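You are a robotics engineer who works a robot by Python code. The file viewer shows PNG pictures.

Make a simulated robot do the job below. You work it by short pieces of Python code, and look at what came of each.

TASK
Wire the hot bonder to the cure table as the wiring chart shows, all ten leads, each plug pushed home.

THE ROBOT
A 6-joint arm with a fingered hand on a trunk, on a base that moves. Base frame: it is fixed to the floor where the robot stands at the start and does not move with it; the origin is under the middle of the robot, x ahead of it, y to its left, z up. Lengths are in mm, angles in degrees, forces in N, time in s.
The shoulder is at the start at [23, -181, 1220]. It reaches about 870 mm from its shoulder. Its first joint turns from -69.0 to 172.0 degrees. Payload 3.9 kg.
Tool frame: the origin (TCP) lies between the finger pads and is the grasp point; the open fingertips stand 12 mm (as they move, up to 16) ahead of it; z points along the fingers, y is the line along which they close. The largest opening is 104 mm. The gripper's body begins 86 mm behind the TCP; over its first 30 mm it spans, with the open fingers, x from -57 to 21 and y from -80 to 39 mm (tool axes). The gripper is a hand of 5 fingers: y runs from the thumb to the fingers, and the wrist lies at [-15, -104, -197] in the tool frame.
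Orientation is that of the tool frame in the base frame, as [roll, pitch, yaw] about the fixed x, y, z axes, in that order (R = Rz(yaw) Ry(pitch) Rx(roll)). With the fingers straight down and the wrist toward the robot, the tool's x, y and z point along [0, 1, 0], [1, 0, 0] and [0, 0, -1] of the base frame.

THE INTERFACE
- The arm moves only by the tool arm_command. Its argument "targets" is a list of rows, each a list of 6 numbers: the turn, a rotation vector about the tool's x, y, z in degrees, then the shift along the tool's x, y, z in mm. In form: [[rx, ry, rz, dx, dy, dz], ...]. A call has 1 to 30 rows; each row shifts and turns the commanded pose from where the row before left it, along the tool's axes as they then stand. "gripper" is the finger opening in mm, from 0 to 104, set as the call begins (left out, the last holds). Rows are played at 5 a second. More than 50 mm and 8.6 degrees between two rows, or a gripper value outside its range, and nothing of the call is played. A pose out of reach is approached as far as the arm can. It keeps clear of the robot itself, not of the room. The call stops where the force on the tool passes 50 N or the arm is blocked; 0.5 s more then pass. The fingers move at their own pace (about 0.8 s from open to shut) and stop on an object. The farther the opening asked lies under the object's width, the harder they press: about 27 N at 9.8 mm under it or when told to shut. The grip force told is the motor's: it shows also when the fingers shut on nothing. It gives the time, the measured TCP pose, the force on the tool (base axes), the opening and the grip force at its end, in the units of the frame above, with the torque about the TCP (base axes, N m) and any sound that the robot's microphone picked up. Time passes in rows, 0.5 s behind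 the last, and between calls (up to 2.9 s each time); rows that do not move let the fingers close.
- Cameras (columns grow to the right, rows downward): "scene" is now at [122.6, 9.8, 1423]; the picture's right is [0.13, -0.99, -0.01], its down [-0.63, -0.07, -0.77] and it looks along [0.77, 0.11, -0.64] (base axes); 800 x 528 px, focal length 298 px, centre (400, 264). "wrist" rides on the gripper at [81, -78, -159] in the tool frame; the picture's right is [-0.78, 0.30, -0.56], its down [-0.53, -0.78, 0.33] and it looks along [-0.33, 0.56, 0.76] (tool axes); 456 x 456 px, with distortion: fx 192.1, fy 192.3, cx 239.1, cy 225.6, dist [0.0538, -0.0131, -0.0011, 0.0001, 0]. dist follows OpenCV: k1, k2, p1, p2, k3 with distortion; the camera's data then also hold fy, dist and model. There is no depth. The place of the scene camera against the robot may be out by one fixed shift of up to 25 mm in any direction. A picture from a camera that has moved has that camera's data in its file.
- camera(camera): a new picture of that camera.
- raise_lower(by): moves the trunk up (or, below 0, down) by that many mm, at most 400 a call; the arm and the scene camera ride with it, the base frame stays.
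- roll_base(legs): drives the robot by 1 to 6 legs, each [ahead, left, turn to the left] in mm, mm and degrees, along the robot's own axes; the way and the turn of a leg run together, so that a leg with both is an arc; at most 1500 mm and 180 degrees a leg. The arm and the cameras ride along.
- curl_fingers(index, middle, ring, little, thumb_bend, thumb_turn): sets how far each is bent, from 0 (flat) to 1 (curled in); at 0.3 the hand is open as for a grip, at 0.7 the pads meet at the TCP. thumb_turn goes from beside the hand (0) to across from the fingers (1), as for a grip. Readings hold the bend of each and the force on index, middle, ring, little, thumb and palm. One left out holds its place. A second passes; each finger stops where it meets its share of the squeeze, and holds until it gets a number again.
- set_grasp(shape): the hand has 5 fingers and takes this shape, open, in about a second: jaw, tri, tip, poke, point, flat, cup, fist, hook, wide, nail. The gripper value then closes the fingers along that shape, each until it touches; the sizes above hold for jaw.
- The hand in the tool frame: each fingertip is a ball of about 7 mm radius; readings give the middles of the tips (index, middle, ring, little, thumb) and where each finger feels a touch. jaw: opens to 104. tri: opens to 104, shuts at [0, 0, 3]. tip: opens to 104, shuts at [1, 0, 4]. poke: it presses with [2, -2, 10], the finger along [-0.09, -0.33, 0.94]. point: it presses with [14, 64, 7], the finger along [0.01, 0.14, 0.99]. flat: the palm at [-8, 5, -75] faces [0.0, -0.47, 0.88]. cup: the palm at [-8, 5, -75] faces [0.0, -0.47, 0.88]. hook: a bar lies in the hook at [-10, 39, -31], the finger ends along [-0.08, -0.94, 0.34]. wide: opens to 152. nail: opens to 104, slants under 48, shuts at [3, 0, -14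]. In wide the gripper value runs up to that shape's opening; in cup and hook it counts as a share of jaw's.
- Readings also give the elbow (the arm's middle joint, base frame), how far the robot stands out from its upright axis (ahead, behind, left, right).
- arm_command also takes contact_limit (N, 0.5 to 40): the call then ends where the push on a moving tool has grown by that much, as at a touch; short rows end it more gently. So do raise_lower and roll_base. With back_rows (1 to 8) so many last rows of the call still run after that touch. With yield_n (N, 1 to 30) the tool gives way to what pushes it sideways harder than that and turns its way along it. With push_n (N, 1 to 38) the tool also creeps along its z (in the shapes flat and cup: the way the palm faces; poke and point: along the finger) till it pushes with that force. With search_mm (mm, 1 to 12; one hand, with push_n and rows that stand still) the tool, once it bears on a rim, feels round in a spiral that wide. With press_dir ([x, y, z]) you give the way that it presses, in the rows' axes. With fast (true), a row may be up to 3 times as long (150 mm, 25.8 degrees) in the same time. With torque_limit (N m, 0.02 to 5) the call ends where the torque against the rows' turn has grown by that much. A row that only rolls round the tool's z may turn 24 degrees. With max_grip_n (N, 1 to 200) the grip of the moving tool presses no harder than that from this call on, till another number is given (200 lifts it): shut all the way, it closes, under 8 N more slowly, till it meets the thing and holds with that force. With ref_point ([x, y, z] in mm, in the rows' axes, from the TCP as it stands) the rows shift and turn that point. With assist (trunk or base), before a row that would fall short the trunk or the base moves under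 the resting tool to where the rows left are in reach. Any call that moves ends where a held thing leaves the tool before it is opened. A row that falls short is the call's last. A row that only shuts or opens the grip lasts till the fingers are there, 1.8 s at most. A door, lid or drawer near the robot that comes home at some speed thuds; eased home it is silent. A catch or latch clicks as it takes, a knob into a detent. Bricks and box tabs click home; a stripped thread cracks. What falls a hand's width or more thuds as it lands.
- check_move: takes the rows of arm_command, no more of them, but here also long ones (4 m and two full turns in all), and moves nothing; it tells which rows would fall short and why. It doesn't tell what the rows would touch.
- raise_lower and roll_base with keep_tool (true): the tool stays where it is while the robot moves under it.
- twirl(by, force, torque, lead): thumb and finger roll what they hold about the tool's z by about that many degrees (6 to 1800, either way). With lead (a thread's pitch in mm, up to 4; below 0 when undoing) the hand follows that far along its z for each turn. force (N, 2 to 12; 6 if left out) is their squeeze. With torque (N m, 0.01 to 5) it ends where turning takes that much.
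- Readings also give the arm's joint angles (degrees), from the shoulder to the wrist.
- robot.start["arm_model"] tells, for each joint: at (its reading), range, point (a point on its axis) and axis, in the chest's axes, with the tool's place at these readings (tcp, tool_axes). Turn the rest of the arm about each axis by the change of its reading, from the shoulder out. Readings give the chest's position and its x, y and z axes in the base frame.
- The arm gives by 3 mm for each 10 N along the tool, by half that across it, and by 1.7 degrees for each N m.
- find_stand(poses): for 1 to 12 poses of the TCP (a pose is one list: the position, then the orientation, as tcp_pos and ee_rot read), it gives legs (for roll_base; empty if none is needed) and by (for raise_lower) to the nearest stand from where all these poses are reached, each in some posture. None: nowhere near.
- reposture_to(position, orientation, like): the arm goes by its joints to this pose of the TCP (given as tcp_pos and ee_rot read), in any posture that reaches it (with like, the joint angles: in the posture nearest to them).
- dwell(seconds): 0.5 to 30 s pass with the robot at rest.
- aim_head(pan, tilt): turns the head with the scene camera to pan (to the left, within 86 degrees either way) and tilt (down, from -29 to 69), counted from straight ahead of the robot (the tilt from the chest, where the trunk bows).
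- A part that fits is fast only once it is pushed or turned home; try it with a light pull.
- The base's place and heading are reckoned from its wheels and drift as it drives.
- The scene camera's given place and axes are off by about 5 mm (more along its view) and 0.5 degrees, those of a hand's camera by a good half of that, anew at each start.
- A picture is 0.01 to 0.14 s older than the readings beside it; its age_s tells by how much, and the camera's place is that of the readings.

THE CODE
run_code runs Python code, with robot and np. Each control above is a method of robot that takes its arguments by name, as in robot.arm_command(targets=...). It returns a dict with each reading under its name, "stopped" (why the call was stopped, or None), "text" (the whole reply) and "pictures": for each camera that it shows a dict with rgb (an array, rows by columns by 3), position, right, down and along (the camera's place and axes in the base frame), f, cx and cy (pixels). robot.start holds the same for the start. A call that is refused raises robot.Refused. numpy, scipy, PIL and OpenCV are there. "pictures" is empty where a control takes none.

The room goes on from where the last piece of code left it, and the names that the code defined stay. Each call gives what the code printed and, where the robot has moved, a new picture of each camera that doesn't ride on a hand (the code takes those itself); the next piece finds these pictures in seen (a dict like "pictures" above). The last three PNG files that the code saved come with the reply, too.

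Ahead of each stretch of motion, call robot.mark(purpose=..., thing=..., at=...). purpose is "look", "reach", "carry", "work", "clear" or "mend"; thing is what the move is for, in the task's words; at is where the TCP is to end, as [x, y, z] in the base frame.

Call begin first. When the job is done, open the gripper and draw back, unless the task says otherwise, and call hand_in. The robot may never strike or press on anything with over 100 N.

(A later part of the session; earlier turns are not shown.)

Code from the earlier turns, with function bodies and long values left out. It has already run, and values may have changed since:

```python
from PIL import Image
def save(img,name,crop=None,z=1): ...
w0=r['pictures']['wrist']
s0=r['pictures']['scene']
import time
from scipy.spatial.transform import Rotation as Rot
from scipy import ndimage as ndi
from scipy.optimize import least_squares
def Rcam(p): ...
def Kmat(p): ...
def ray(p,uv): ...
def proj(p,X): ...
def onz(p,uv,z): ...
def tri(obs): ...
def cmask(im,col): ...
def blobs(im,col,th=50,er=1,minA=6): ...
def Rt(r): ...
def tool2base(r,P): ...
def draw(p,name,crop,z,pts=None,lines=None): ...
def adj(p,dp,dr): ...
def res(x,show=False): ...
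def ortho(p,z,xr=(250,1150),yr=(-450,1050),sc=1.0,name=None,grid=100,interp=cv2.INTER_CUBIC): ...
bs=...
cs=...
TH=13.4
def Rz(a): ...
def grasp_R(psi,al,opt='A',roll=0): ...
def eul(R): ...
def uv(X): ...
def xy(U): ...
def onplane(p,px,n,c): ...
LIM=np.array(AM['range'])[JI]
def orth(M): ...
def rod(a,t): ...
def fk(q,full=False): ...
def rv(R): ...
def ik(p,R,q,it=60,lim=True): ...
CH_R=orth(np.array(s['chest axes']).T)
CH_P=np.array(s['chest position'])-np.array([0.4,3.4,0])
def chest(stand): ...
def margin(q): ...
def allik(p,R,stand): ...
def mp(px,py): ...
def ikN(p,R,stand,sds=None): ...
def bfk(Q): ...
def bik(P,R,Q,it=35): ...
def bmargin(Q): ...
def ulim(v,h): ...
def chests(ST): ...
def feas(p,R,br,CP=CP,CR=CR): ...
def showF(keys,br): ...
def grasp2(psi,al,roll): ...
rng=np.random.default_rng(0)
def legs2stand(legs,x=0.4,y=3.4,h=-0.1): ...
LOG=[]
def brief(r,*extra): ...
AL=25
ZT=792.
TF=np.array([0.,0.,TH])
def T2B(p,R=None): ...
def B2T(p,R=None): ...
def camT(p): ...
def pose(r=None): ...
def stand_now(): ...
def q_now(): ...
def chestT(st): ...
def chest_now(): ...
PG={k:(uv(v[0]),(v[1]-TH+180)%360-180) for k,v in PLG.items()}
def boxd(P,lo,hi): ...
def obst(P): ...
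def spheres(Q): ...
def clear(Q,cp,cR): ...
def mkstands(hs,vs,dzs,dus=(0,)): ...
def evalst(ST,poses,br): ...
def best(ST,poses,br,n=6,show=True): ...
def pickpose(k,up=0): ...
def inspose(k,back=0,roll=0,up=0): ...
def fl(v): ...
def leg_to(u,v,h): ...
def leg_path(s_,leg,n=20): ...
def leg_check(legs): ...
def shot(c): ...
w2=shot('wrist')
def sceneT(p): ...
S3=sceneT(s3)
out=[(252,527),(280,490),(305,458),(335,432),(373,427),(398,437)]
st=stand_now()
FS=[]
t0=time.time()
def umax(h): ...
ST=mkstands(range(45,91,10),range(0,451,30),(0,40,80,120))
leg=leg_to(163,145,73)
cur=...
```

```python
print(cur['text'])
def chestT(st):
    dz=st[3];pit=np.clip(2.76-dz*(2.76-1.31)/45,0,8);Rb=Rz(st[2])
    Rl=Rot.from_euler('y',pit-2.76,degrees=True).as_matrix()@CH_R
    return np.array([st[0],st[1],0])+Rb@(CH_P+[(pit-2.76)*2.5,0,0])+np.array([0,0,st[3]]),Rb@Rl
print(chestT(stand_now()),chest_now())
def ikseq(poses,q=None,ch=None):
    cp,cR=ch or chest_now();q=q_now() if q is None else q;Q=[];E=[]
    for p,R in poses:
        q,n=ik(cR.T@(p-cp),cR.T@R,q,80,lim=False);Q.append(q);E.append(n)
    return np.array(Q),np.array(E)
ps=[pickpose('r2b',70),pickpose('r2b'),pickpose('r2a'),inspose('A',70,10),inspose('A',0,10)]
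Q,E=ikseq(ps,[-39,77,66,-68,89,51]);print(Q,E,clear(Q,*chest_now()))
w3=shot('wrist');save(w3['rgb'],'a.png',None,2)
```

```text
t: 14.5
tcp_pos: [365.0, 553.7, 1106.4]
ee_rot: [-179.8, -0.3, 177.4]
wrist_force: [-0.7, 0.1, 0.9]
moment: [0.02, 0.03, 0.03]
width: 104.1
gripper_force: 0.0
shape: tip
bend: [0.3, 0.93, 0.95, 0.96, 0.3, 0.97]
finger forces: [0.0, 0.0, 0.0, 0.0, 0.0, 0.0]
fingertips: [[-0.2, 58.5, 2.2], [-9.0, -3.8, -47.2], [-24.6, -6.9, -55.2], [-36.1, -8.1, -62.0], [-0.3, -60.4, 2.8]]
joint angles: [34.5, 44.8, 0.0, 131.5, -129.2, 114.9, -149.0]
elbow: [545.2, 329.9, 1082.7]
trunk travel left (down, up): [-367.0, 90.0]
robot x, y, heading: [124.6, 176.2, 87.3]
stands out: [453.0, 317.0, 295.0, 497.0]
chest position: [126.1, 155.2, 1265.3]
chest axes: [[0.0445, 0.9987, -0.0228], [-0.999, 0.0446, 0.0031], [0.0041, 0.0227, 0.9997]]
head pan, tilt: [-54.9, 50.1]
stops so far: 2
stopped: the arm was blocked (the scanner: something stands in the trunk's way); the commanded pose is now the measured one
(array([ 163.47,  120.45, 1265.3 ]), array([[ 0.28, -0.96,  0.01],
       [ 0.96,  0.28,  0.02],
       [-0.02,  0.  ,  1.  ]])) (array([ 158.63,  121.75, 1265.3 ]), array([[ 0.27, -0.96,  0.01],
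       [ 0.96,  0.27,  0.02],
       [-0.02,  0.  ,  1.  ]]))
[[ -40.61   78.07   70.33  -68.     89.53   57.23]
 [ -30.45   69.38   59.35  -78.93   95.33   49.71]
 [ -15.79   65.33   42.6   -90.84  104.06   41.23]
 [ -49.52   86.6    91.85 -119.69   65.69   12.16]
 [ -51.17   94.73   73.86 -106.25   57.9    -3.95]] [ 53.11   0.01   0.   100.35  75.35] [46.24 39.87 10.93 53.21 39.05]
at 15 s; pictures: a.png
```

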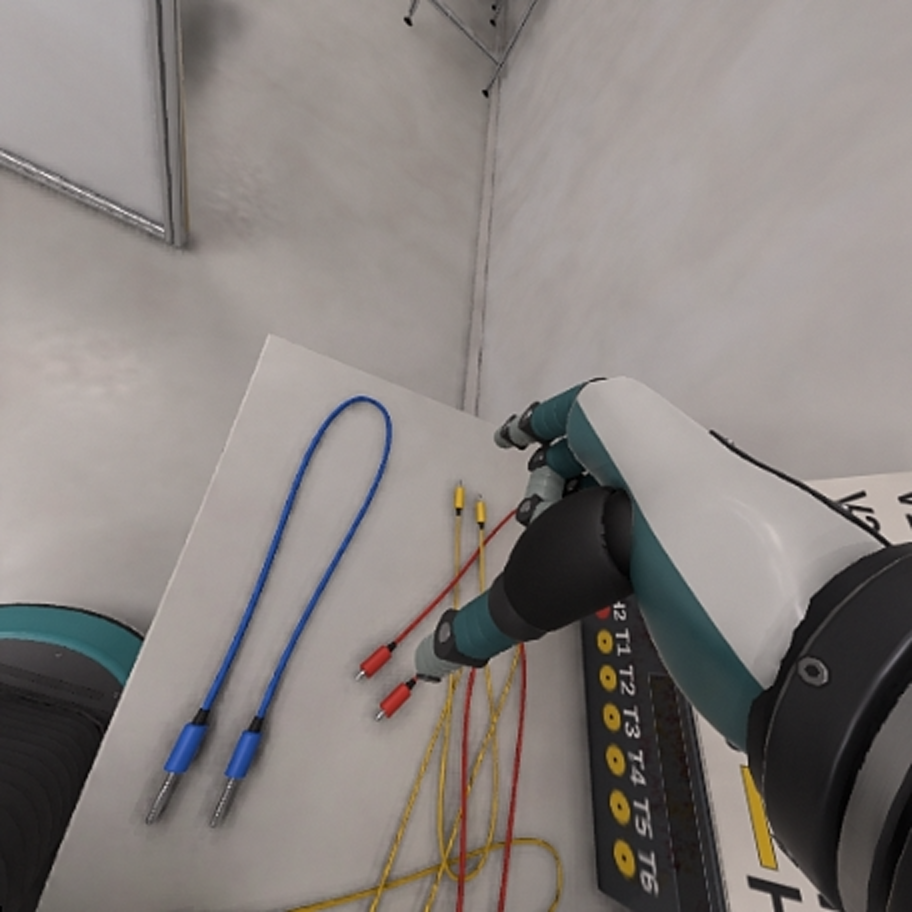

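```python
CH_P=np.array([-16.8,-3.5,1220.4])
def chestT(st):
    dz=st[3];pit=np.clip(2.76-dz*(2.76-1.31)/45,0,12);Rb=Rz(st[2])
    Rl=Rot.from_euler('y',pit-2.76,degrees=True).as_matrix()@CH_R
    return np.array([st[0],st[1],0])+Rb@(CH_P+[(pit-2.76)*3,0,0])+np.array([0,0,st[3]]),Rb@Rl
def sigma(Q):
    pp,RR,pts,axs=bfk(np.atleast_2d(Q));J=np.concatenate([np.cross(axs,pp[:,None]-pts),200*axs],2)
    return np.linalg.svd(J,compute_uv=False)[:,-1]
print(sigma(np.array([[-16,59,51,-95,99,46],[-39,77,66,-68,89,51],[-3,58,32,-106,104,36],[-34,77,69,-125,65,-12],[-55,92,85,-117,57,11],[46,1,74,-43,-99,102],[36,46,132,-127,115,-147.],[-9,82,79,-111,37,-125],[-14,54,68,-127,20,-136]])))
def best(ST,poses,br,n=6,show=True,ws=0.6):
    M,QQ,CL=evalst(ST,poses,br);SG=sigma(QQ.reshape(-1,6)).reshape(M.shape)
    sc=np.minimum(np.minimum(M.min(1),CL.min(1)*1.0+5),SG.min(1)*ws-3);o=np.argsort(-sc)[:n]
    if show:
        for i in o: print(np.round(ST[i]).tolist(),'m',M[i].round().astype(int).tolist(),'cl',CL[i].round().astype(int).tolist(),'sg',SG[i].round().astype(int).tolist(),QQ[i].round().astype(int).tolist())
    return [(ST[i],sc[i],QQ[i]) for i in o]
ST=mkstands(range(55,96,5),range(-120,301,20),(45,))
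for ro in (0,10): best(ST,[pickpose('r2b'),pickpose('r2b',60),pickpose('r2a'),inspose('A',0,ro),inspose('A',60,ro)],'P-',5);print()
```

```text
[ 48.9   20.59  35.21  40.52   6.15 105.21  47.55  29.86  22.96]
[175.0, -80.0, 90.0, 45.0] m [12, 17, 7, 18, 14] cl [28, 50, 13, 28, 75] sg [43, 27, 31, 48, 47] [[-9, 61, 47, -87, 103, 62], [-24, 73, 59, -68, 98, 66], [3, 60, 29, -97, 108, 51], [-6, 68, 59, -142, 97, -18], [-14, 70, 73, -135, 101, -6]]
[170.0, 20.0, 80.0, 45.0] m [11, 18, 7, 20, 17] cl [31, 54, 13, 28, 75] sg [47, 23, 39, 50, 45] [[-12, 62, 55, -90, 104, 59], [-28, 76, 66, -69, 97, 63], [-2, 60, 39, -98, 108, 50], [-10, 69, 68, -142, 95, -19], [-19, 72, 81, -136, 98, -6]]
[172.0, -40.0, 85.0, 45.0] m [10, 15, 6, 17, 13] cl [29, 51, 13, 28, 75] sg [46, 31, 35, 51, 49] [[-8, 60, 50, -91, 105, 61], [-21, 72, 62, -73, 100, 66], [3, 60, 34, -100, 109, 51], [-5, 67, 63, -145, 98, -20], [-13, 69, 77, -138, 102, -8]]
[172.0, -20.0, 85.0, 45.0] m [13, 23, 8, 21, 18] cl [29, 54, 13, 28, 75] sg [44, 15, 36, 46, 42] [[-14, 63, 53, -85, 102, 60], [-35, 79, 65, -61, 92, 63], [-4, 61, 37, -94, 107, 51], [-12, 71, 65, -139, 94, -17], [-21, 74, 78, -132, 97, -4]]
[167.0, 80.0, 75.0, 45.0] m [12, 22, 7, 23, 22] cl [34, 59, 12, 28, 75] sg [47, 13, 41, 47, 39] [[-15, 63, 58, -90, 103, 56], [-36, 80, 69, -66, 93, 58], [-4, 61, 42, -99, 108, 47], [-14, 72, 71, -141, 92, -19], [-25, 76, 84, -133, 93, -6]]

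[175.0, -80.0, 90.0, 45.0] m [12, 17, 7, 34, 30] cl [28, 50, 13, 48, 88] sg [43, 27, 31, 33, 18] [[-9, 61, 47, -87, 103, 62], [-24, 73, 59, -68, 98, 66], [3, 60, 29, -97, 108, 51], [-23, 78, 64, -121, 81, -9], [-36, 85, 77, -113, 78, 6]]
[172.0, -40.0, 85.0, 45.0] m [10, 15, 6, 33, 34] cl [29, 51, 13, 48, 88] sg [46, 31, 35, 37, 25] [[-8, 60, 50, -91, 105, 61], [-21, 72, 62, -73, 100, 66], [3, 60, 34, -100, 109, 51], [-20, 76, 67, -126, 82, -10], [-32, 83, 80, -119, 81, 4]]
[170.0, 0.0, 80.0, 45.0] m [8, 11, 5, 31, 32] cl [30, 51, 13, 48, 88] sg [49, 36, 39, 42, 30] [[-6, 59, 53, -95, 107, 60], [-17, 70, 63, -79, 104, 66], [4, 59, 37, -104, 110, 50], [-17, 75, 70, -130, 84, -13], [-28, 80, 83, -124, 83, 2]]
[172.0, -60.0, 85.0, 45.0] m [8, 9, 5, 28, 26] cl [29, 49, 13, 48, 88] sg [47, 39, 33, 45, 39] [[-1, 58, 47, -96, 107, 61], [-11, 67, 58, -81, 106, 68], [10, 58, 30, -106, 110, 50], [-11, 72, 65, -133, 87, -13], [-21, 75, 79, -127, 89, 0]]
[167.0, 60.0, 75.0, 45.0] m [9, 13, 5, 36, 28] cl [33, 55, 12, 48, 88] sg [50, 31, 41, 37, 14] [[-9, 61, 56, -95, 106, 57], [-22, 73, 66, -77, 102, 62], [1, 59, 40, -104, 110, 47], [-22, 78, 72, -128, 79, -13], [-38, 88, 86, -118, 74, 4]]
at 15 s; pictures: none, as the robot has not moved
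```

```python
def ang(Ra,Rb): return np.degrees(np.linalg.norm(rv(Ra.T@Rb)))
def lerp(a,b,t):
    return a[0]+(b[0]-a[0])*t, a[1]@Rot.from_rotvec(Rot.from_matrix(a[1].T@b[1]).as_rotvec()*t).as_matrix()
def dense_line(a,b,n=30): return [lerp(a,b,t) for t in np.linspace(0,1,n)]
def fkT(q,ch=None):
    cp,cR=ch or chest_now();p,R=fk(q);return cp+cR@p,cR@R
def dense_joint(q0,q1,a,b,n=60,bump=None):
    out=[];f0=fkT(q0);f1=fkT(q1)
    for t in np.linspace(0,1,n):
        q=q0+(q1-q0)*t
        if bump is not None: q=q+np.array(bump)*np.sin(np.pi*t)
        p,R=fkT(q)
        dp=(a[0]-f0[0])*(1-t)+(b[0]-f1[0])*t;dr=rv(f0[1].T@a[1])*(1-t)+rv(f1[1].T@b[1])*t
        out.append((p+dp,R@Rot.from_rotvec(dr).as_matrix()))
    return out
def resample(D,v=42,w=8.0,ease=True,vfun=None):
    c=np.array([max(np.linalg.norm(b[0]-a[0])/(vfun(a) if vfun else v),ang(a[1],b[1])/w,1e-9) for a,b in zip(D[:-1],D[1:])]);S=np.r_[0,np.cumsum(c)];L=S[-1]
    n=1
    while True:
        wt=np.ones(n)
        if ease and n>=3: wt[0]=0.55;wt[-1]=0.3;wt[-2]=0.7 if n>3 else 1
        elif ease and n==2: wt[-1]=0.6
        if wt.sum()>=L: break
        n+=1
    out=[]
    for s_ in np.cumsum(wt)/wt.sum()*L:
        i=min(np.searchsorted(S,s_,'right')-1,len(c)-1);out.append(lerp(D[i],D[i+1],min(1,(s_-S[i])/c[i])))
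    return out
def torows(P,start=None):
    a=start or pose();rows=[]
    for b in P:
        rows.append(fl(np.r_[np.degrees(rv(a[1].T@b[1])),a[1].T@(b[0]-a[0])]));a=b
    return rows
def simpath(P,q=None,ch=None,show=True):
    ch=ch or chest_now();q0=q_now() if q is None else q
    Q,E=ikseq(P,q0,ch);m=np.minimum(Q-LIM[:,0],LIM[:,1]-Q);cl=clear(Q,*ch);sg=sigma(Q);step=np.abs(np.diff(np.r_[[q0],Q],axis=0)).max()
    info=dict(n=len(P),err=round(E.max(),1),margin=m.min(0).round().tolist(),clear=round(cl.min()),sigma=round(sg.min()),step=round(step),zmin=round(min(p[2] for p,R in P)),qend=Q[-1].round().tolist())
    if show: print(info)
    return Q,info
def run(P,check=True,**kw):
    global cur
    rows=torows(P)
    for i in range(0,len(rows),30):
        rr=rows[i:i+30] if i==0 else torows(P[i:i+30])
        if check:
            c=robot.check_move(targets=rr)
            if 'short' in c['text'] and not c['text'].lower().startswith(('all','no row','every')): print('CHECK:',c['text']);return False
        cur=robot.arm_command(targets=rr,**kw);LOG.append(cur['text'])
        if cur['stopped']: print('STOP',cur['stopped']);return False
    return True
leg=leg_to(160,62,75);print(leg,leg_check([leg]))
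cur=robot.roll_base(legs=[leg]);brief(cur,'robot x, y, heading');print(stand_now())
tgt=(PG['r2b'][0]+[0,0,64],grasp_R(PG['r2b'][1],AL))
Q,E=ikseq([tgt],[-22,73,66,-77,102,62]);print(Q,E)
P=resample(dense_joint(q_now(),Q[0],pose(),tgt,bump=[0,0,0,0,-12,0]),w=8.4);Qs,_=simpath(P)
print(np.array([p for p,R in P])[::3])
print(robot.check_move(targets=torows(P)[:30])['text'])
```

```text
[-78.128, -19.621, 1.1] (np.float64(-4.6), 228)
{'t': 16.1, 'stopped': None, 'tcp_pos': [375.5, 479.2, 1107.4], 'ee_rot': [180.0, -0.1, 178.4], 'wrist_force': [-0.6, -0.9, 0.0], 'width': 104.1, 'gripper_force': 0.1, 'robot x, y, heading': [139.0, 100.5, 88.6]}
(np.float64(158.50651137226896), np.float64(65.55101717435649), np.float64(75.19999999999999), 43.899999999999864)
[[-20.64  72.51  64.35 -78.31 103.02  60.68]] [0.]
{'n': 36, 'err': np.float64(0.0), 'margin': [45.0, 70.0, 14.0, 36.0, 3.0, 27.0], 'clear': 55, 'sigma': 31, 'step': 7, 'zmin': 852, 'qend': [-21.0, 73.0, 64.0, -78.0, 103.0, 61.0]}
[[ 475.94  380.05 1101.58]
 [ 477.2   384.8  1072.23]
 [ 485.79  388.24 1044.88]
 [ 502.43  388.24 1016.89]
 [ 526.18  381.96  986.75]
 [ 554.86  366.65  954.63]
 [ 585.52  340.5   922.35]
 [ 615.19  303.32  892.91]
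 [ 641.39  256.76  869.68]
 [ 662.55  204.07  855.52]
 [ 678.17  149.58  852.09]
 [ 688.8    97.89  859.44]]
every row is in reach
fingertips at the last pose, as now bent (base frame): [[568.0, 285.0, 850.0], [612.0, 328.0, 901.0], [605.0, 342.0, 910.0], [599.0, 351.0, 917.0], [661.0, 358.0, 853.0]]
at 16 s; pictures: scene
```

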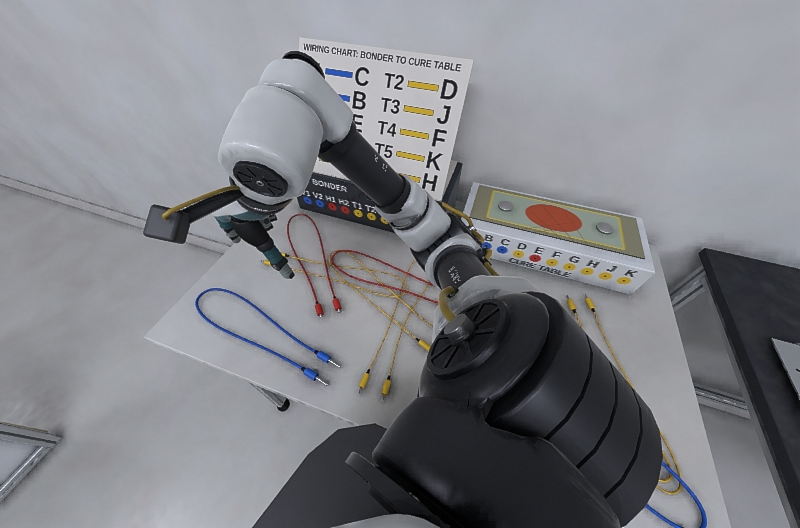

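```python
PICS=[];STAND_ID=[3]
def wshot():
    p=shot('wrist');p['r']={k:cur[k] for k in('tcp_pos','ee_rot','fingertips','width','robot x, y, heading','t')};p['sid']=STAND_ID[0];PICS.append(p);return p
def run(P,check=True,**kw):
    global cur
    for i in range(0,len(P),30):
        rr=torows(P[i:i+30])
        if check:
            c=robot.check_move(targets=rr)
            if not c['text'].startswith('every row is in reach'): print('CHECK:',c['text']);return False
        cur=robot.arm_command(targets=rr,**kw);LOG.append(cur['text'])
        if cur['stopped']: print('STOP',cur['stopped']);return False
    return True
def perr(t):
    p,R=pose();return (p-t[0]).round(1),np.degrees(t[1]@rv(t[1].T@R)).round(1)
D=dense_joint(q_now(),Q[0],pose(),tgt,bump=[0,0,0,0,-12,0])
wA=wshot()
robot.mark(purpose='reach',thing='red lead plug',at=fl(T2B(PG['r2b'][0])))
if run(resample(D[:28],w=8.3),gripper=44):
    print(perr(D[27]));wB=wshot();sB=shot('scene')
    if run(resample(D[27:],w=8.3)):
        print(perr(tgt));wC=wshot()
brief(cur,'joint angles','fingertips','chest position','trunk travel left (down, up)')
save(wB['rgb'],'a.png',None,2.5);save(wC['rgb'],'b.png',None,2.5)
```

```text
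(array([-0.1,  1.2,  1.7]), array([ 0.1, -0. , -0. ]))
(array([-1.7,  3.2,  1.2]), array([-0.2, -0.1, -0.1]))
{'t': 25.5, 'stopped': None, 'tcp_pos': [651.2, 242.7, 865.2], 'ee_rot': [-179.9, -25.2, -83.8], 'wrist_force': [0.0, -0.1, -0.1], 'width': 43.5, 'gripper_force': 0.0, 'joint angles': [-23.4, 74.4, 0.0, 66.8, -75.4, 101.0, 62.1], 'fingertips': [[0.4, 29.0, 3.5], [-9.0, -3.8, -47.2], [-24.6, -6.9, -55.2], [-37.3, -8.0, -62.3], [-0.2, -30.3, 4.0]], 'chest position': [143.7, 75.6, 1265.0], 'trunk travel left (down, up)': [-368.0, 89.0]}
at 25 s; pictures: scene, a.png, b.png
```

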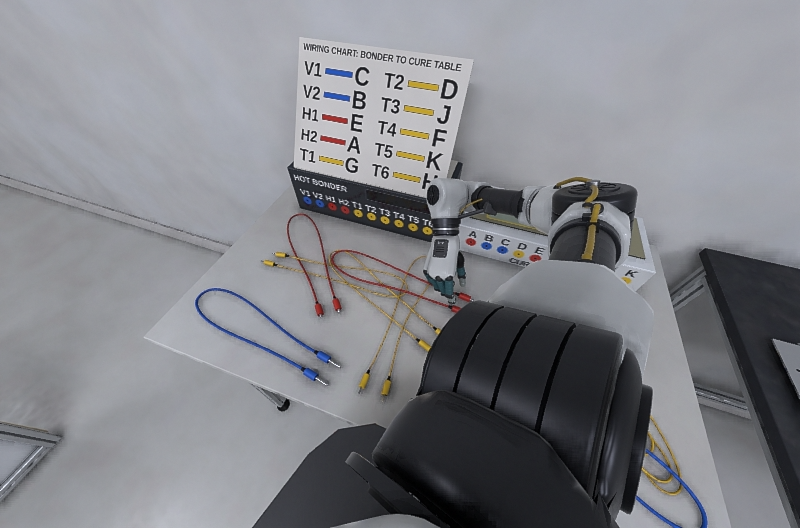

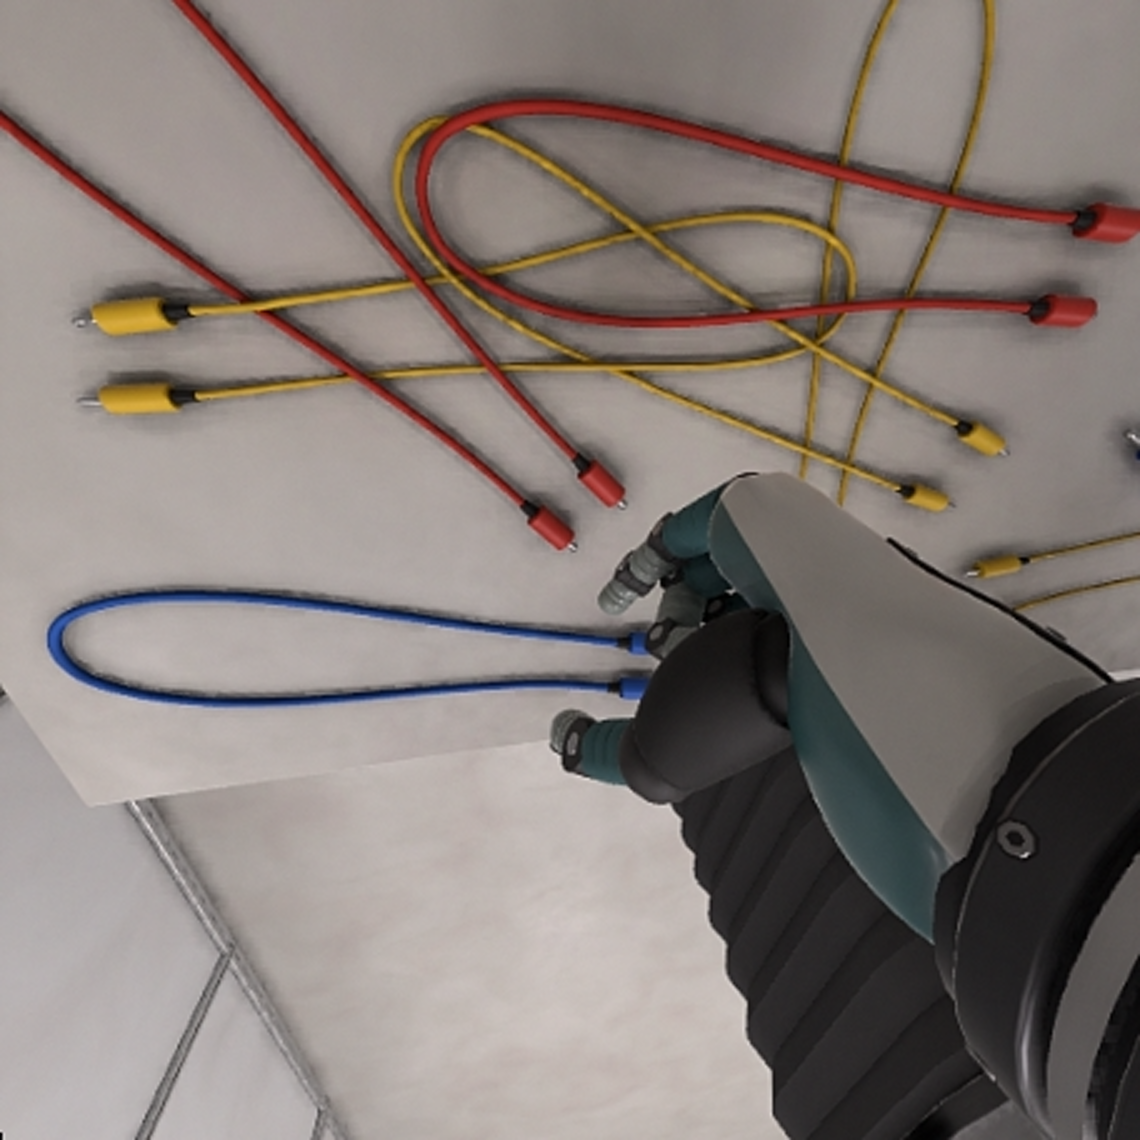

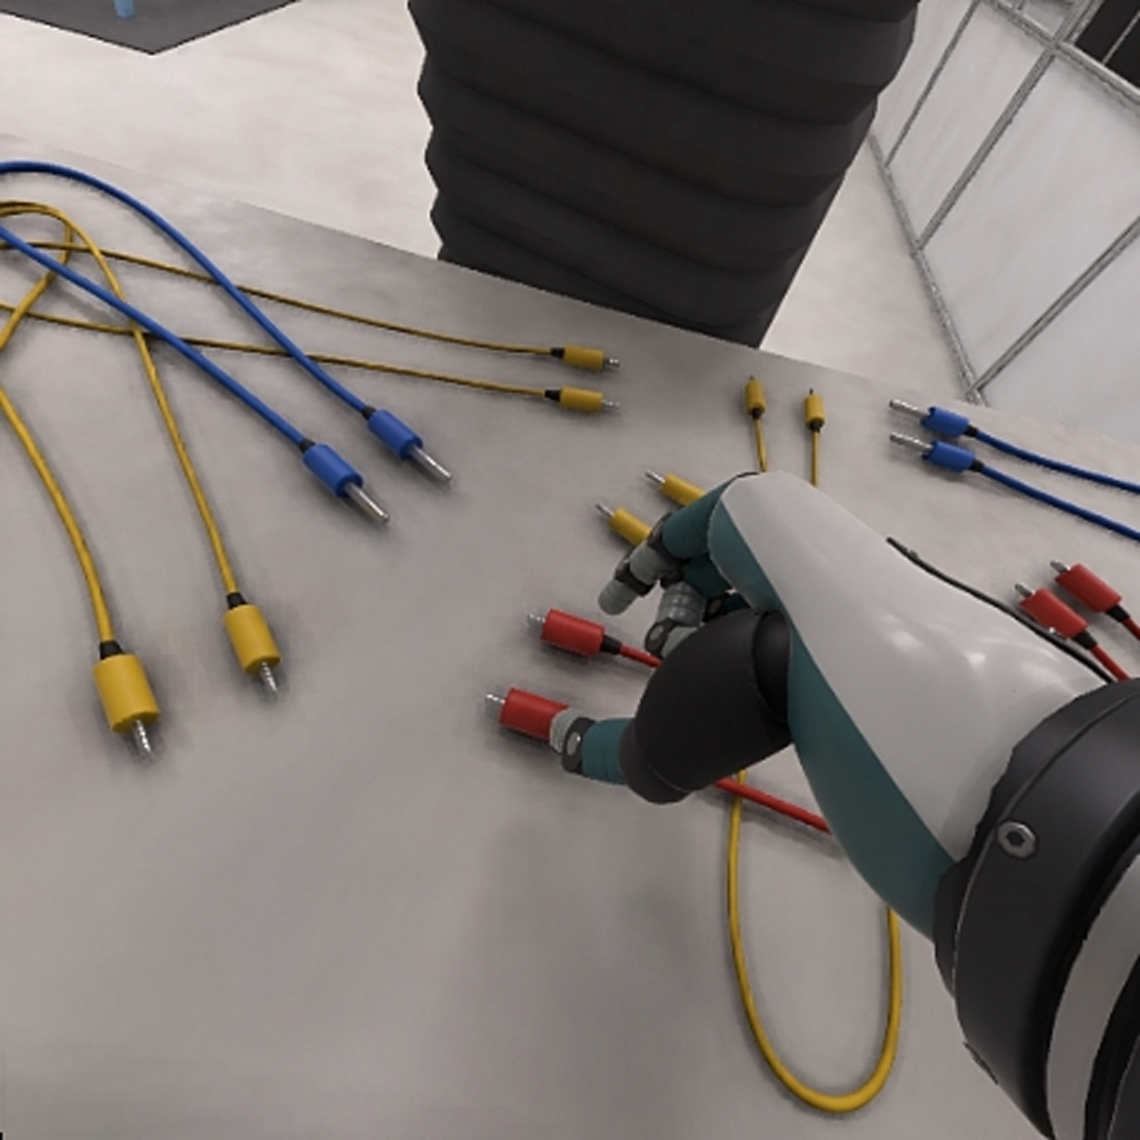

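```python
from scipy.spatial import ConvexHull
WC=np.zeros(6)   # wrist camera correction: shift (camera axes), rotation (deg)
def wcal(p,wc=None):
    wc=WC if wc is None else wc
    return adj(p,Rcam(p)@wc[:3],wc[3:])
def wT(p,wc=None): return camT(wcal(p,wc))
def fproj(c,X):
    R=c['_R'] if '_R' in c else c.setdefault('_R',Rcam(c))
    q=(X-c['position'])@R;n=q[:,:2]/q[:,2:]
    if 'dist' in c:
        k1,k2,p1,p2,k3=c['dist'];r2=(n**2).sum(1);g=1+k1*r2+k2*r2**2
        n=np.c_[n[:,0]*g+2*p1*n[:,0]*n[:,1]+p2*(r2+2*n[:,0]**2),n[:,1]*g+p1*(r2+2*n[:,1]**2)+2*p2*n[:,0]*n[:,1]]
    return n*[c['f'],c.get('fy',c['f'])]+[c['cx'],c['cy']]
def axis(h,pt=0): h,pt=np.radians([h,pt]);return np.array([np.cos(h)*np.cos(pt),np.sin(h)*np.cos(pt),np.sin(pt)])
ANG=np.linspace(0,2*np.pi,24,endpoint=False)
def cyl(c,a,r,s0,s1):
    e1=np.cross(a,[0,0,1.]);e1/=np.linalg.norm(e1);e2=np.cross(a,e1);ring=r*(np.outer(np.cos(ANG),e1)+np.outer(np.sin(ANG),e2))
    return np.r_[c+a*s0+ring,c+a*s1+ring]
def sdist(pts,px):
    E=ConvexHull(pts).equations;return (px@E[:,:2].T+E[:,2]).max(1)
def chroma(im,col):
    im=im.astype(float)+4;R,G,B=im[...,0],im[...,1],im[...,2]
    if col=='r': return R-(G+B)/2-0.05*(R+G+B)/3
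    if col=='y': return (R+G)/2-B-0.04*(R+G+B)/3
    return B-(R+G)/2+0.04*(R+G+B)/3
DIM={'r':[10.,32.,9.,2.5],'y':[8.,32.,12.,2.],'b':[10.,32.,30.,3.5]}  # radius, length, pin length, pin radius
def edges(cam,col,c,a,r,L,rng=3.0,skip=None):
    """subpixel edge points along the normals of the projected body"""
    pts=fproj(cam,cyl(c,a,r,-L/2,L/2));H=ConvexHull(pts);V=pts[H.vertices];V=np.r_[V,V[:1]]
    seg=np.diff(V,axis=0);ln=np.linalg.norm(seg,axis=1);S=np.r_[0,np.cumsum(ln)];ss=np.arange(0,S[-1],1.0);i=np.searchsorted(S,ss,'right')-1
    t=seg[i]/ln[i,None];b=V[i]+t*(ss-S[i])[:,None];n=np.c_[t[:,1],-t[:,0]]
    ch=chroma(cam['rgb'],col);o=np.arange(-rng-2,rng+2.01,0.25);X=b[:,None]+n[:,None]*o[None,:,None]
    pr=ndi.map_coordinates(ch,[X[...,1],X[...,0]],order=1,mode='nearest')
    cen=pts.mean(0);fg=np.percentile(pr[:,:8],80);out=[];k=6
    Hh,Ww=ch.shape
    for j in range(len(b)):
        p=pr[j]
        if not(2<b[j,0]<Ww-3 and 2<b[j,1]<Hh-3): continue
        g=p[:-2*k]-p[2*k:];m=np.argmax(g*np.exp(-0.5*(o[k:-k]/(1.5*rng))**2))+k
        hi=p[max(0,m-8):m-3].mean();lo=p[m+4:m+9].mean()
        if hi<0.4*fg or lo>0.3*fg or fg<25: continue
        lv=(hi+lo)/2;cand=[q for q in range(max(0,m-5),min(len(p)-1,m+5)) if p[q]>=lv>p[q+1]]
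        if not cand: continue
        q=cand[0];e=b[j]+n[j]*(o[q]+0.25*(p[q]-lv)/(p[q]-p[q+1]))
        if skip is None or not skip(e): out.append(e)
    return np.array(out).reshape(-1,2),len(b)
def fit_table_plug(cam,col,c,h,z=None,its=(5,3,2),skip=None):
    r,L=DIM[col][:2];z=ZT+r if z is None else z;x=np.array([c[0],c[1],h],float)
    for rg in its:
        e,nb=edges(cam,col,np.r_[x[:2],z],axis(x[2]),r,L,rg,skip)
        if len(e)<8: return np.r_[x[:2],z],x[2],99,0
        f=least_squares(lambda y:sdist(fproj(cam,cyl(np.r_[y[:2],z],axis(y[2]),r,-L/2,L/2)),e),x,loss='cauchy',f_scale=0.5*rg/2,diff_step=None,x_scale=[1,1,3]);x=f.x
    return np.r_[x[:2],z],x[2],float(np.median(np.abs(f.fun))),len(e)/nb
def outline(cam,col,c,a):
    r,L,pl,pr=DIM[col];o=[]
    for P in (cyl(c,a,r,-L/2,L/2),cyl(c,a,pr,L/2,L/2+pl)):
        pts=fproj(cam,P);V=pts[ConvexHull(pts).vertices];o.append(np.r_[V,V[:1]])
    return o
def showplug(cam,col,c,a,half=28,z=8,pts=None):
    m=fproj(cam,c[None])[0];Hh,Ww=cam['rgb'].shape[:2];x0=int(np.clip(m[0]-half,0,Ww-2*half));y0=int(np.clip(m[1]-half,0,Hh-2*half))
    return draw(cam,None,(x0,y0,x0+2*half,y0+2*half),z,pts,outline(cam,col,c,a))
def tile(ims,name,nc=4):
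    while len(ims)%nc: ims=ims+[np.zeros_like(ims[0])]
    Image.fromarray(np.vstack([np.hstack(ims[i:i+nc]) for i in range(0,len(ims),nc)])).save(name)
obsl={'A':(wA,{'bL1':(121,377),'bL2':(93,374),'r1a':(199,348),'r1b':(188,330),'ya1':(240,256),'ya2':(230,249)}),
'B':(wB,{'ya1':(52,126),'ya2':(55,159),'r1a':(241,193),'r1b':(220,211),'r2b':(426,124),'yb1':(394,176),'yb2':(372,199),'yd1':(399,226)}),
'C':(wC,{'r2b':(229,253),'yd1':(232,160),'yd2':(233,143),'bR1':(133,187),'bR2':(158,173),'ye1':(50,277),'ye2':(101,255),'yc1':(325,163),'yc2':(302,158),'bL1':(380,182),'bL2':(378,168),'r1a':(423,245),'r1b':(436,235)})}
ims=[];FIT={}
for n,(w,dd) in obsl.items():
    cam=wT(w)
    for k,px in dd.items():
        col=k[0];c=onz(cam,px,ZT+DIM[col][0]);c,h,e,fr=fit_table_plug(cam,col,c,PG[k][1]);FIT[n,k]=(c,h);print(n,k,c[:2].round(1),round(h,1),round(e,2),round(fr,2),' start',PG[k][0][:2].round())
        ims.append(showplug(cam,col,c,axis(h),22,5))
tile(ims,'a.png',7)
```

```text
A bL1 [451.2 229.1] -101.2 99 0  start [467. 345.]
A bL2 [408.3 235.2] -101.1 99 0  start [423. 352.]
A r1a [588.2 272. ] -141.8 99 0  start [603. 378.]
A r1b [555.5 304.3] -140.3 99 0  start [573. 414.]
A ya1 [665.3 499. ] -145.6 0.5 0.53  start [697. 608.]
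A ya2 [634.6 518.3] 144.0 99 0  start [659. 623.]
B ya1 [662.8 590.2] 97.8 0.54 0.62  start [697. 608.]
B ya2 [624.6 593.7] 92.4 0.46 0.74  start [659. 623.]
B r1a [567.6 345.5] -138.6 0.56 0.9  start [603. 378.]
B r1b [538.4 380.8] -145.4 1.01 0.93  start [573. 414.]
B r2b [663.   45.5] -94.7 0.43 0.69  start [691.  82.]
B yb1 [580.3  52.4] -108.2 0.67 0.6  start [612. 108.]
B yb2 [535.3  82.1] -114.2 0.44 0.58  start [570. 135.]
B yd1 [474.8  10.7] 98.4 0.42 0.75  start [504.  52.]
C r2b [652.2  76.8] -89.7 0.4 0.95  start [691.  82.]
C yd1 [458.4  42.3] 92.9 0.36 0.94  start [504.  52.]
C yd2 [407.9  33.4] 98.4 0.35 0.94  start [455.  46.]
C bR1 [587.3 -83.9] 60.0 0.4 0.71  start [626. -72.]
C bR2 [545.2 -63.8] 56.6 0.54 0.74  start [588. -50.]
C ye1 [ 728.8 -103.8] 48.1 0.32 0.81  start [759. -89.]
C ye2 [694.4 -71.1] 45.8 0.37 0.82  start [728. -58.]
C yc1 [402.4 233.6] -178.3 0.34 0.64  start [448. 237.]
C yc2 [404.4 182.3] -175.7 0.36 0.67  start [451. 187.]
C bL1 [414.9 344.6] -86.2 0.42 0.71  start [467. 345.]
C bL2 [369.  354.5] -123.7 0.74 0.91  start [423. 352.]
C r1a [553.8 387.3] -143.8 0.44 0.91  start [603. 378.]
C r1b [523.9 422.4] -143.3 0.42 0.91  start [573. 414.]
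at 25 s; pictures: a.png
```

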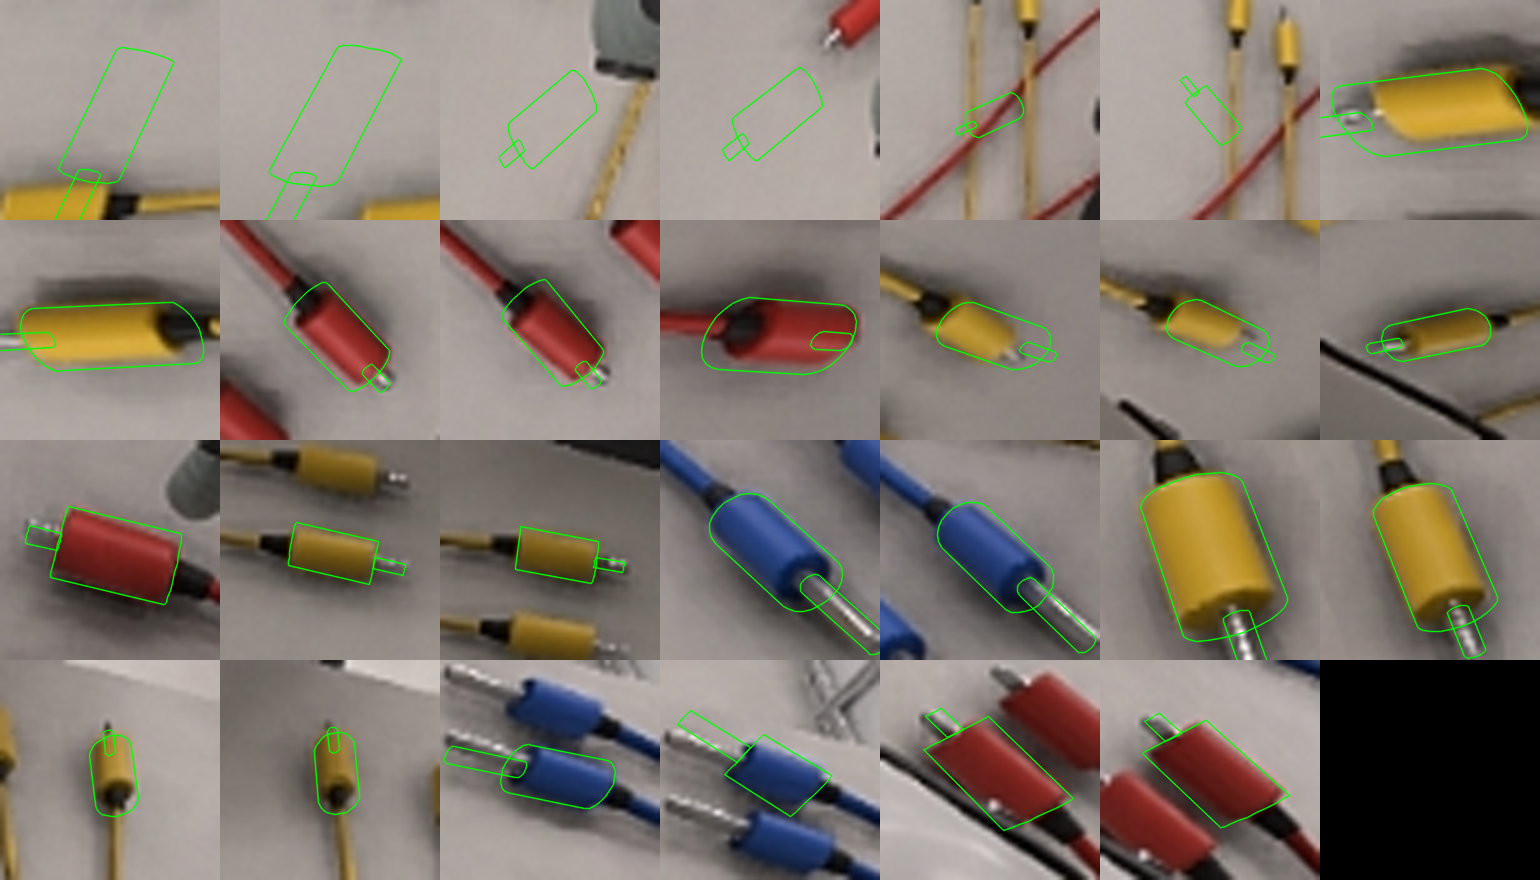

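```python
def pb(w,minA=30): return {c:[(float(a),float(b),n) for a,b,n in blobs(w['rgb'],c,40,2) if n>minA] for c in 'yrb'}
print(pb(wA,15));print(pb(wB));print(pb(wC))
save(wA['rgb'],'a.png',None,2)
for k in ['r1a','r1b','r2b','yd1']:
    print(k,tri([(wT(wB),obsl['B'][1][k]),(wT(wC),obsl['C'][1][k])]))
```

```text
{'y': [(234.4, 226.4, 47), (244.0, 233.5, 40), (302.6, 310.4, 72), (303.9, 327.5, 79), (247.6, 333.1, 40), (305.5, 345.9, 83), (307.1, 366.0, 102), (227.4, 374.4, 47), (244.0, 380.0, 25), (227.2, 383.2, 46), (309.2, 388.1, 120), (199.1, 388.5, 53), (107.4, 397.2, 276), (147.0, 394.0, 35), (132.0, 395.0, 25), (189.0, 412.5, 58), (214.5, 412.0, 40), (96.0, 439.9, 313)], 'r': [(197.1, 292.1, 73), (205.9, 309.5, 82)], 'b': [(425.4, 249.1, 71), (115.3, 317.8, 182), (139.9, 323.5, 158)]}
{'y': [(395.0, 19.5, 40), (256.7, 92.3, 76), (331.9, 95.7, 69), (131.0, 118.0, 35), (123.0, 119.0, 35), (113.0, 120.5, 55), (51.9, 126.4, 396), (94.0, 123.0, 65), (324.8, 139.1, 84), (232.8, 145.3, 70), (250.0, 148.0, 94), (349.0, 152.0, 45), (54.1, 159.2, 344), (393.5, 175.9, 143), (338.5, 186.5, 34), (371.4, 199.5, 113), (398.5, 226.5, 107)], 'r': [(260.7, 53.5, 1105), (169.5, 65.0, 46), (168.0, 74.0, 35), (374.0, 78.5, 143), (444.9, 89.5, 236), (417.0, 86.0, 35), (427.4, 124.3, 201), (240.4, 193.4, 157), (220.2, 211.4, 143)], 'b': [(21.4, 254.4, 54), (252.6, 275.4, 61)]}
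{'y': [(6.0, 82.0, 55), (7.7, 123.8, 59), (232.9, 142.0, 114), (301.5, 157.6, 75), (231.9, 158.9, 132), (325.5, 162.7, 77), (271.8, 195.1, 125), (33.9, 226.5, 377), (251.8, 210.1, 140), (89.5, 226.5, 42), (99.7, 254.3, 402), (49.2, 275.9, 587), (293.0, 339.0, 75), (293.0, 363.0, 75), (357.0, 370.0, 35), (347.9, 419.9, 571)], 'r': [(435.6, 235.3, 220), (421.5, 244.9, 235), (228.9, 252.4, 274), (211.0, 284.1, 283)], 'b': [(378.8, 168.1, 94), (156.3, 171.5, 156), (380.3, 181.3, 99), (131.2, 185.6, 196)]}
r1a (array([579.69, 347.9 , 835.49]), [np.float64(1.9170756589572193), np.float64(1.9170756589571218)])
r1b (array([551.38, 381.2 , 833.09]), [np.float64(1.9185853405410378), np.float64(1.9185853405410163)])
r2b (array([665.83,  75.87, 833.93]), [np.float64(1.8845313580113021), np.float64(1.8845313580115357)])
yd1 (array([495.97,  45.17, 830.64]), [np.float64(2.1447462624612608), np.float64(2.1447462624612545)])
at 25 s; pictures: a.png
```

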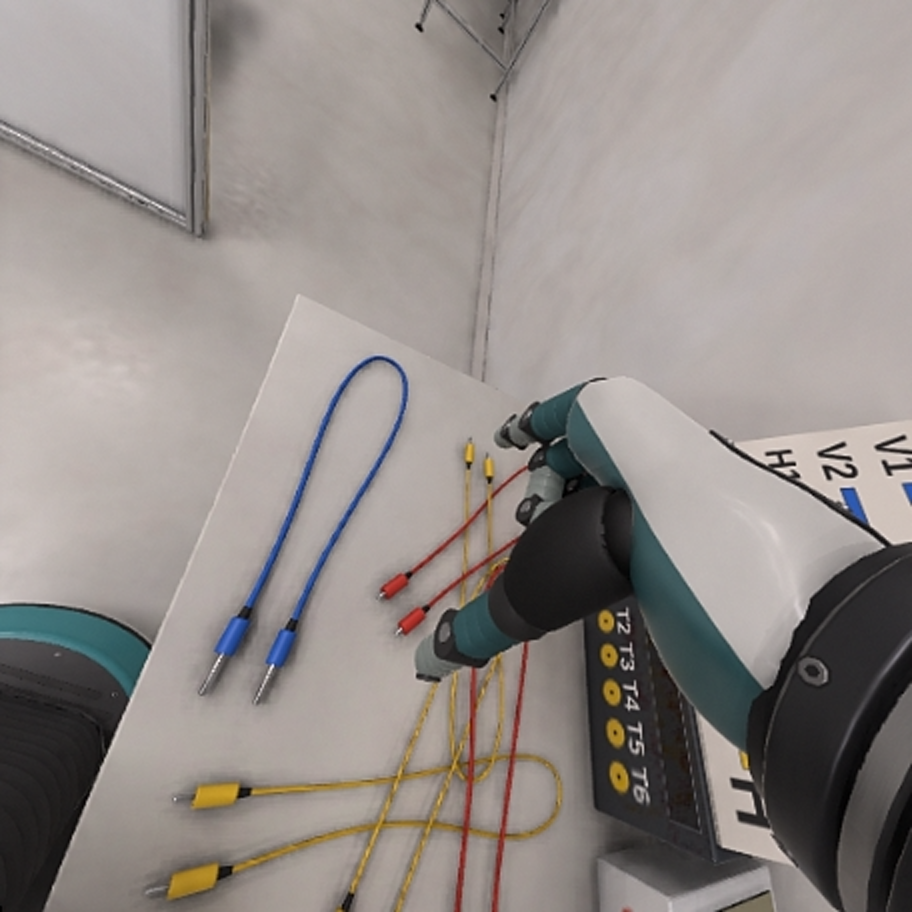

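```python
def camTF(p,tf):
    q={k:v for k,v in p.items() if k!='_R'};M=Rz(tf[2]);q['position']=(np.array(p['position'])-np.r_[tf[:2],0])@M;R=M.T@Rcam(p);q['right'],q['down'],q['along']=R.T;return q
def camT(p): return camTF(p,TF)
def adj(p,dp,dr):
    q={k:v for k,v in p.items() if k!='_R'}; R=Rcam(p)@Rot.from_rotvec(np.radians(dr)).as_matrix()
    q['position']=np.array(p['position'])+dp; q['right'],q['down'],q['along']=R.T; return q
BN=['V1','V2','H1','H2','T1','T2','T3','T4','T5','T6'];CN=list('ABCDEFGHJK')
SCOL=dict(zip(BN+CN,'bbrryyyyyy'+'rbbyryyyyy'))
VIEWS={ # name:(pic,stand,kind,heading,{landmark:px})
'w0':(w0,0,'w',0,{'C':(104.7,17.4),'D':(125.4,32.9),'E':(144.1,47),'F':(161.5,60.4),'G':(177.5,72.2),'H':(192.2,83.5),'J':(206,93.9),'K':(218.6,103.4),'yf1':(189.4,113.3),'yf2':(172.5,107.5),'ye1':(125.2,92.2),'ye2':(105.3,90.5),'bR1':(90.9,120.8),'bR2':(69.4,126.3),'r2a':(30.5,42.8)}),
'w2':(w2,1,'w',0,{'ya2':(150.8,153.1),'ya1':(168.1,159.1),'yc1':(53.6,384.1),'yc2':(60.7,424.5),'yb2':(163.7,398),'yb1':(191.1,401),'D':(324.6,390.1),'F':(341.1,434.1),'H1':(245.6,177),'H2':(250.5,190.5),'r1b':(129.8,241.9),'r1a':(149.9,255.6),'A':(302,330.4),'r2a':(248.8,378.6),'r2b':(230.8,388.5),'E':(332.7,411.6),'V1':(236.1,151.4),'V2':(241,163.9),'bL1':(59.7,299.6),'bL2':(14.4,306.7),'C':(317.5,369.5),'B':(309,349)}),
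'w3':(w3,2,'w',0,{'bL2':(93,374),'bL1':(121,377),'r1b':(188,330),'r1a':(198,348),'ya2':(229.5,249),'ya1':(240,256),'T1':(302,320),'T2':(304,338),'T3':(306,358),'T4':(307.5,379),'T5':(310,403),'T6':(312,429)}),
'wA':(wA,3,'w',0,{'ya2':(234.4,226.4),'ya1':(244,233.5),'T2':(302.6,310.4),'T3':(303.9,327.5),'T4':(305.5,345.9),'T5':(307.1,366),'T6':(309.2,388.1),'yc1':(107.4,397.2),'yc2':(96,441),'r1b':(197.1,292.1),'r1a':(205.9,309.5),'bL2':(115.3,317.8),'bL1':(139.9,323.5)}),
'wB':(wB,3,'w',0,{'ya1':(51.9,126.4),'ya2':(54.1,159.2),'yb1':(393.5,175.9),'yb2':(371.4,199.5),'yd1':(398.5,226.5),'r2b':(426,124.3),'r1a':(240.4,193.4),'r1b':(220.2,211.4)}),
'wC':(wC,3,'w',0,{'yd2':(232.9,142),'yd1':(231.9,158.9),'yc2':(301.5,157.6),'yc1':(325.5,162.7),'ye2':(99.7,254.3),'ye1':(49.2,275.9),'r1b':(435.6,235.3),'r1a':(421.5,244.9),'r2b':(228.9,252.4),'bL2':(378.8,168.1),'bL1':(380.3,181.3),'bR2':(156.3,171.5),'bR1':(131.2,185.6)}),
's0':(s0,0,'s',0,{**dict(zip(BN,bs)),**dict(zip(CN,cs)),'yf1':(446.5,276),'yf2':(433.7,281.9),'ye1':(402.2,295.4),'ye2':(392.9,304.1),'ya1':(144,332.7),'ya2':(129.8,345.4),'yb1':(332.2,342),'yb2':(319.4,357.1),'yd1':(353.4,378.7),'yd2':(356.2,399.6),'yc2':(289.5,408.5),'yc1':(265.2,412.1),'r2a':(347.1,305.7),'r2b':(343.1,318),'r1a':(220.3,355.3),'r1b':(200.4,367.1),'bR1':(400.1,331.6),'bR2':(394,344.4),'bL1':(213.7,409.1),'bL2':(201.4,431.6)})}
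PN=list(PG)
def unpack(x):
    o={};o['wc']=x[0:6];o['sc']=x[6:12];o['tf']=[np.r_[0,0,x[12]]]+[x[13+3*i:16+3*i] for i in range(3)]
    zt_,zb,zc,pit,ub,vb,uc,vc,da=x[22:31];o['zt']=zt_;L={}
    for i,k in enumerate(BN): L[k]=np.array([ub,vb,zb])+Rz(da)@[0,(4.5-i)*pit,0]
    for i,k in enumerate(CN): L[k]=np.array([uc,vc,zc])+Rz(-da)@[0,(4.5-i)*pit,0]
    for i,k in enumerate(PN): L[k]=np.r_[x[31+2*i:33+2*i],zt_+DIM[k[0]][0]]
    o['L']=L;return o
def vcam(v,o):
    p,sid,kind,hd,_=v
    return camTF(wcal(p,o['wc']) if kind=='w' else adj(p,Rz(hd)@o['sc'][:3],o['sc'][3:]),o['tf'][sid])
def bres(x,show=False):
    o=unpack(x);R=[]
    for n,v in VIEWS.items():
        cam=vcam(v,o);ks=list(v[4]);e=fproj(cam,np.array([o['L'][k] for k in ks]))-np.array([v[4][k] for k in ks]);R+=list(e.ravel()/0.5)
        if show: print(n,np.sqrt((e**2).mean()).round(2),{k:a.round(1).tolist() for k,a in zip(ks,e) if np.abs(a).max()>0.9})
    R+=list(x[:3]/3)+list(x[3:6]/0.3)+list(x[6:9]/15)+list(x[9:12]/0.5)
    for i in range(3): R+=list((o['tf'][i+1]-o['tf'][i])/[10,10,1])
    return np.array(R)
DIM={'r':[8.5,28.,8.,2.3],'y':[7.,28.,11.,2.],'b':[8.5,28.,27.,3.2]}
x0=np.r_[np.zeros(12),TH,0,0,TH,0,0,TH,0,0,TH,825,865,865,42,860,400,860,-100,0,np.array([PG[k][0][:2]*0.96 for k in PN]).ravel()]
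f=least_squares(bres,x0,loss='soft_l1');BX=f.x;sd=np.sqrt(np.diag(np.linalg.inv(f.jac.T@f.jac)));bres(BX,True);o=unpack(BX)
print('wc',o['wc'],sd[:6]);print('sc',o['sc']);print(o['tf']);print(BX[22:31],sd[22:31]);print({k:o['L'][k][:2].round().tolist() for k in PN})
```

```text
w0 0.2 {}
w2 0.41 {'yb2': [0.2, 2.0], 'r2b': [0.0, -1.0]}
w3 0.58 {'bL1': [0.9, -0.1], 'r1a': [-0.2, 1.8], 'T6': [-0.3, -1.0]}
wA 0.3 {}
wB 0.55 {'yb1': [-1.1, -0.4], 'yb2': [-1.4, -0.4]}
wC 0.53 {'bR2': [0.4, 1.5], 'bR1': [0.3, 1.3]}
s0 0.25 {}
wc [-1.98  0.78  2.89  0.36  0.1  -0.04] [0.87 0.99 0.84 0.15 0.1  0.14]
sc [22.09 -7.54  1.69 -0.02  0.27  0.28]
[array([ 0.  ,  0.  , 12.77]), array([ 4.13, -5.66, 13.9 ]), array([ 8.92, -7.83, 14.4 ]), array([ 6.03, -6.09, 14.22])]
[ 821.36  865.01  864.77   41.89  857.66  395.12  857.12 -103.93    0.05] [1.54 2.39 2.12 0.18 3.58 4.66 3.14 4.23 0.18]
{'bL1': [451.0, 316.0], 'bL2': [410.0, 323.0], 'r1a': [577.0, 349.0], 'r1b': [550.0, 381.0], 'r2a': [702.0, 63.0], 'r2b': [661.0, 72.0], 'ya1': [668.0, 565.0], 'ya2': [632.0, 578.0], 'yb1': [589.0, 95.0], 'yb2': [550.0, 122.0], 'yc1': [436.0, 215.0], 'yc2': [438.0, 168.0], 'yd1': [489.0, 44.0], 'yd2': [442.0, 36.0], 'bR1': [600.0, -72.0], 'bR2': [564.0, -53.0], 'ye1': [725.0, -89.0], 'ye2': [695.0, -60.0], 'yf1': [791.0, -229.0], 'yf2': [771.0, -186.0]}
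at 25 s; pictures: none, as the robot has not moved
```

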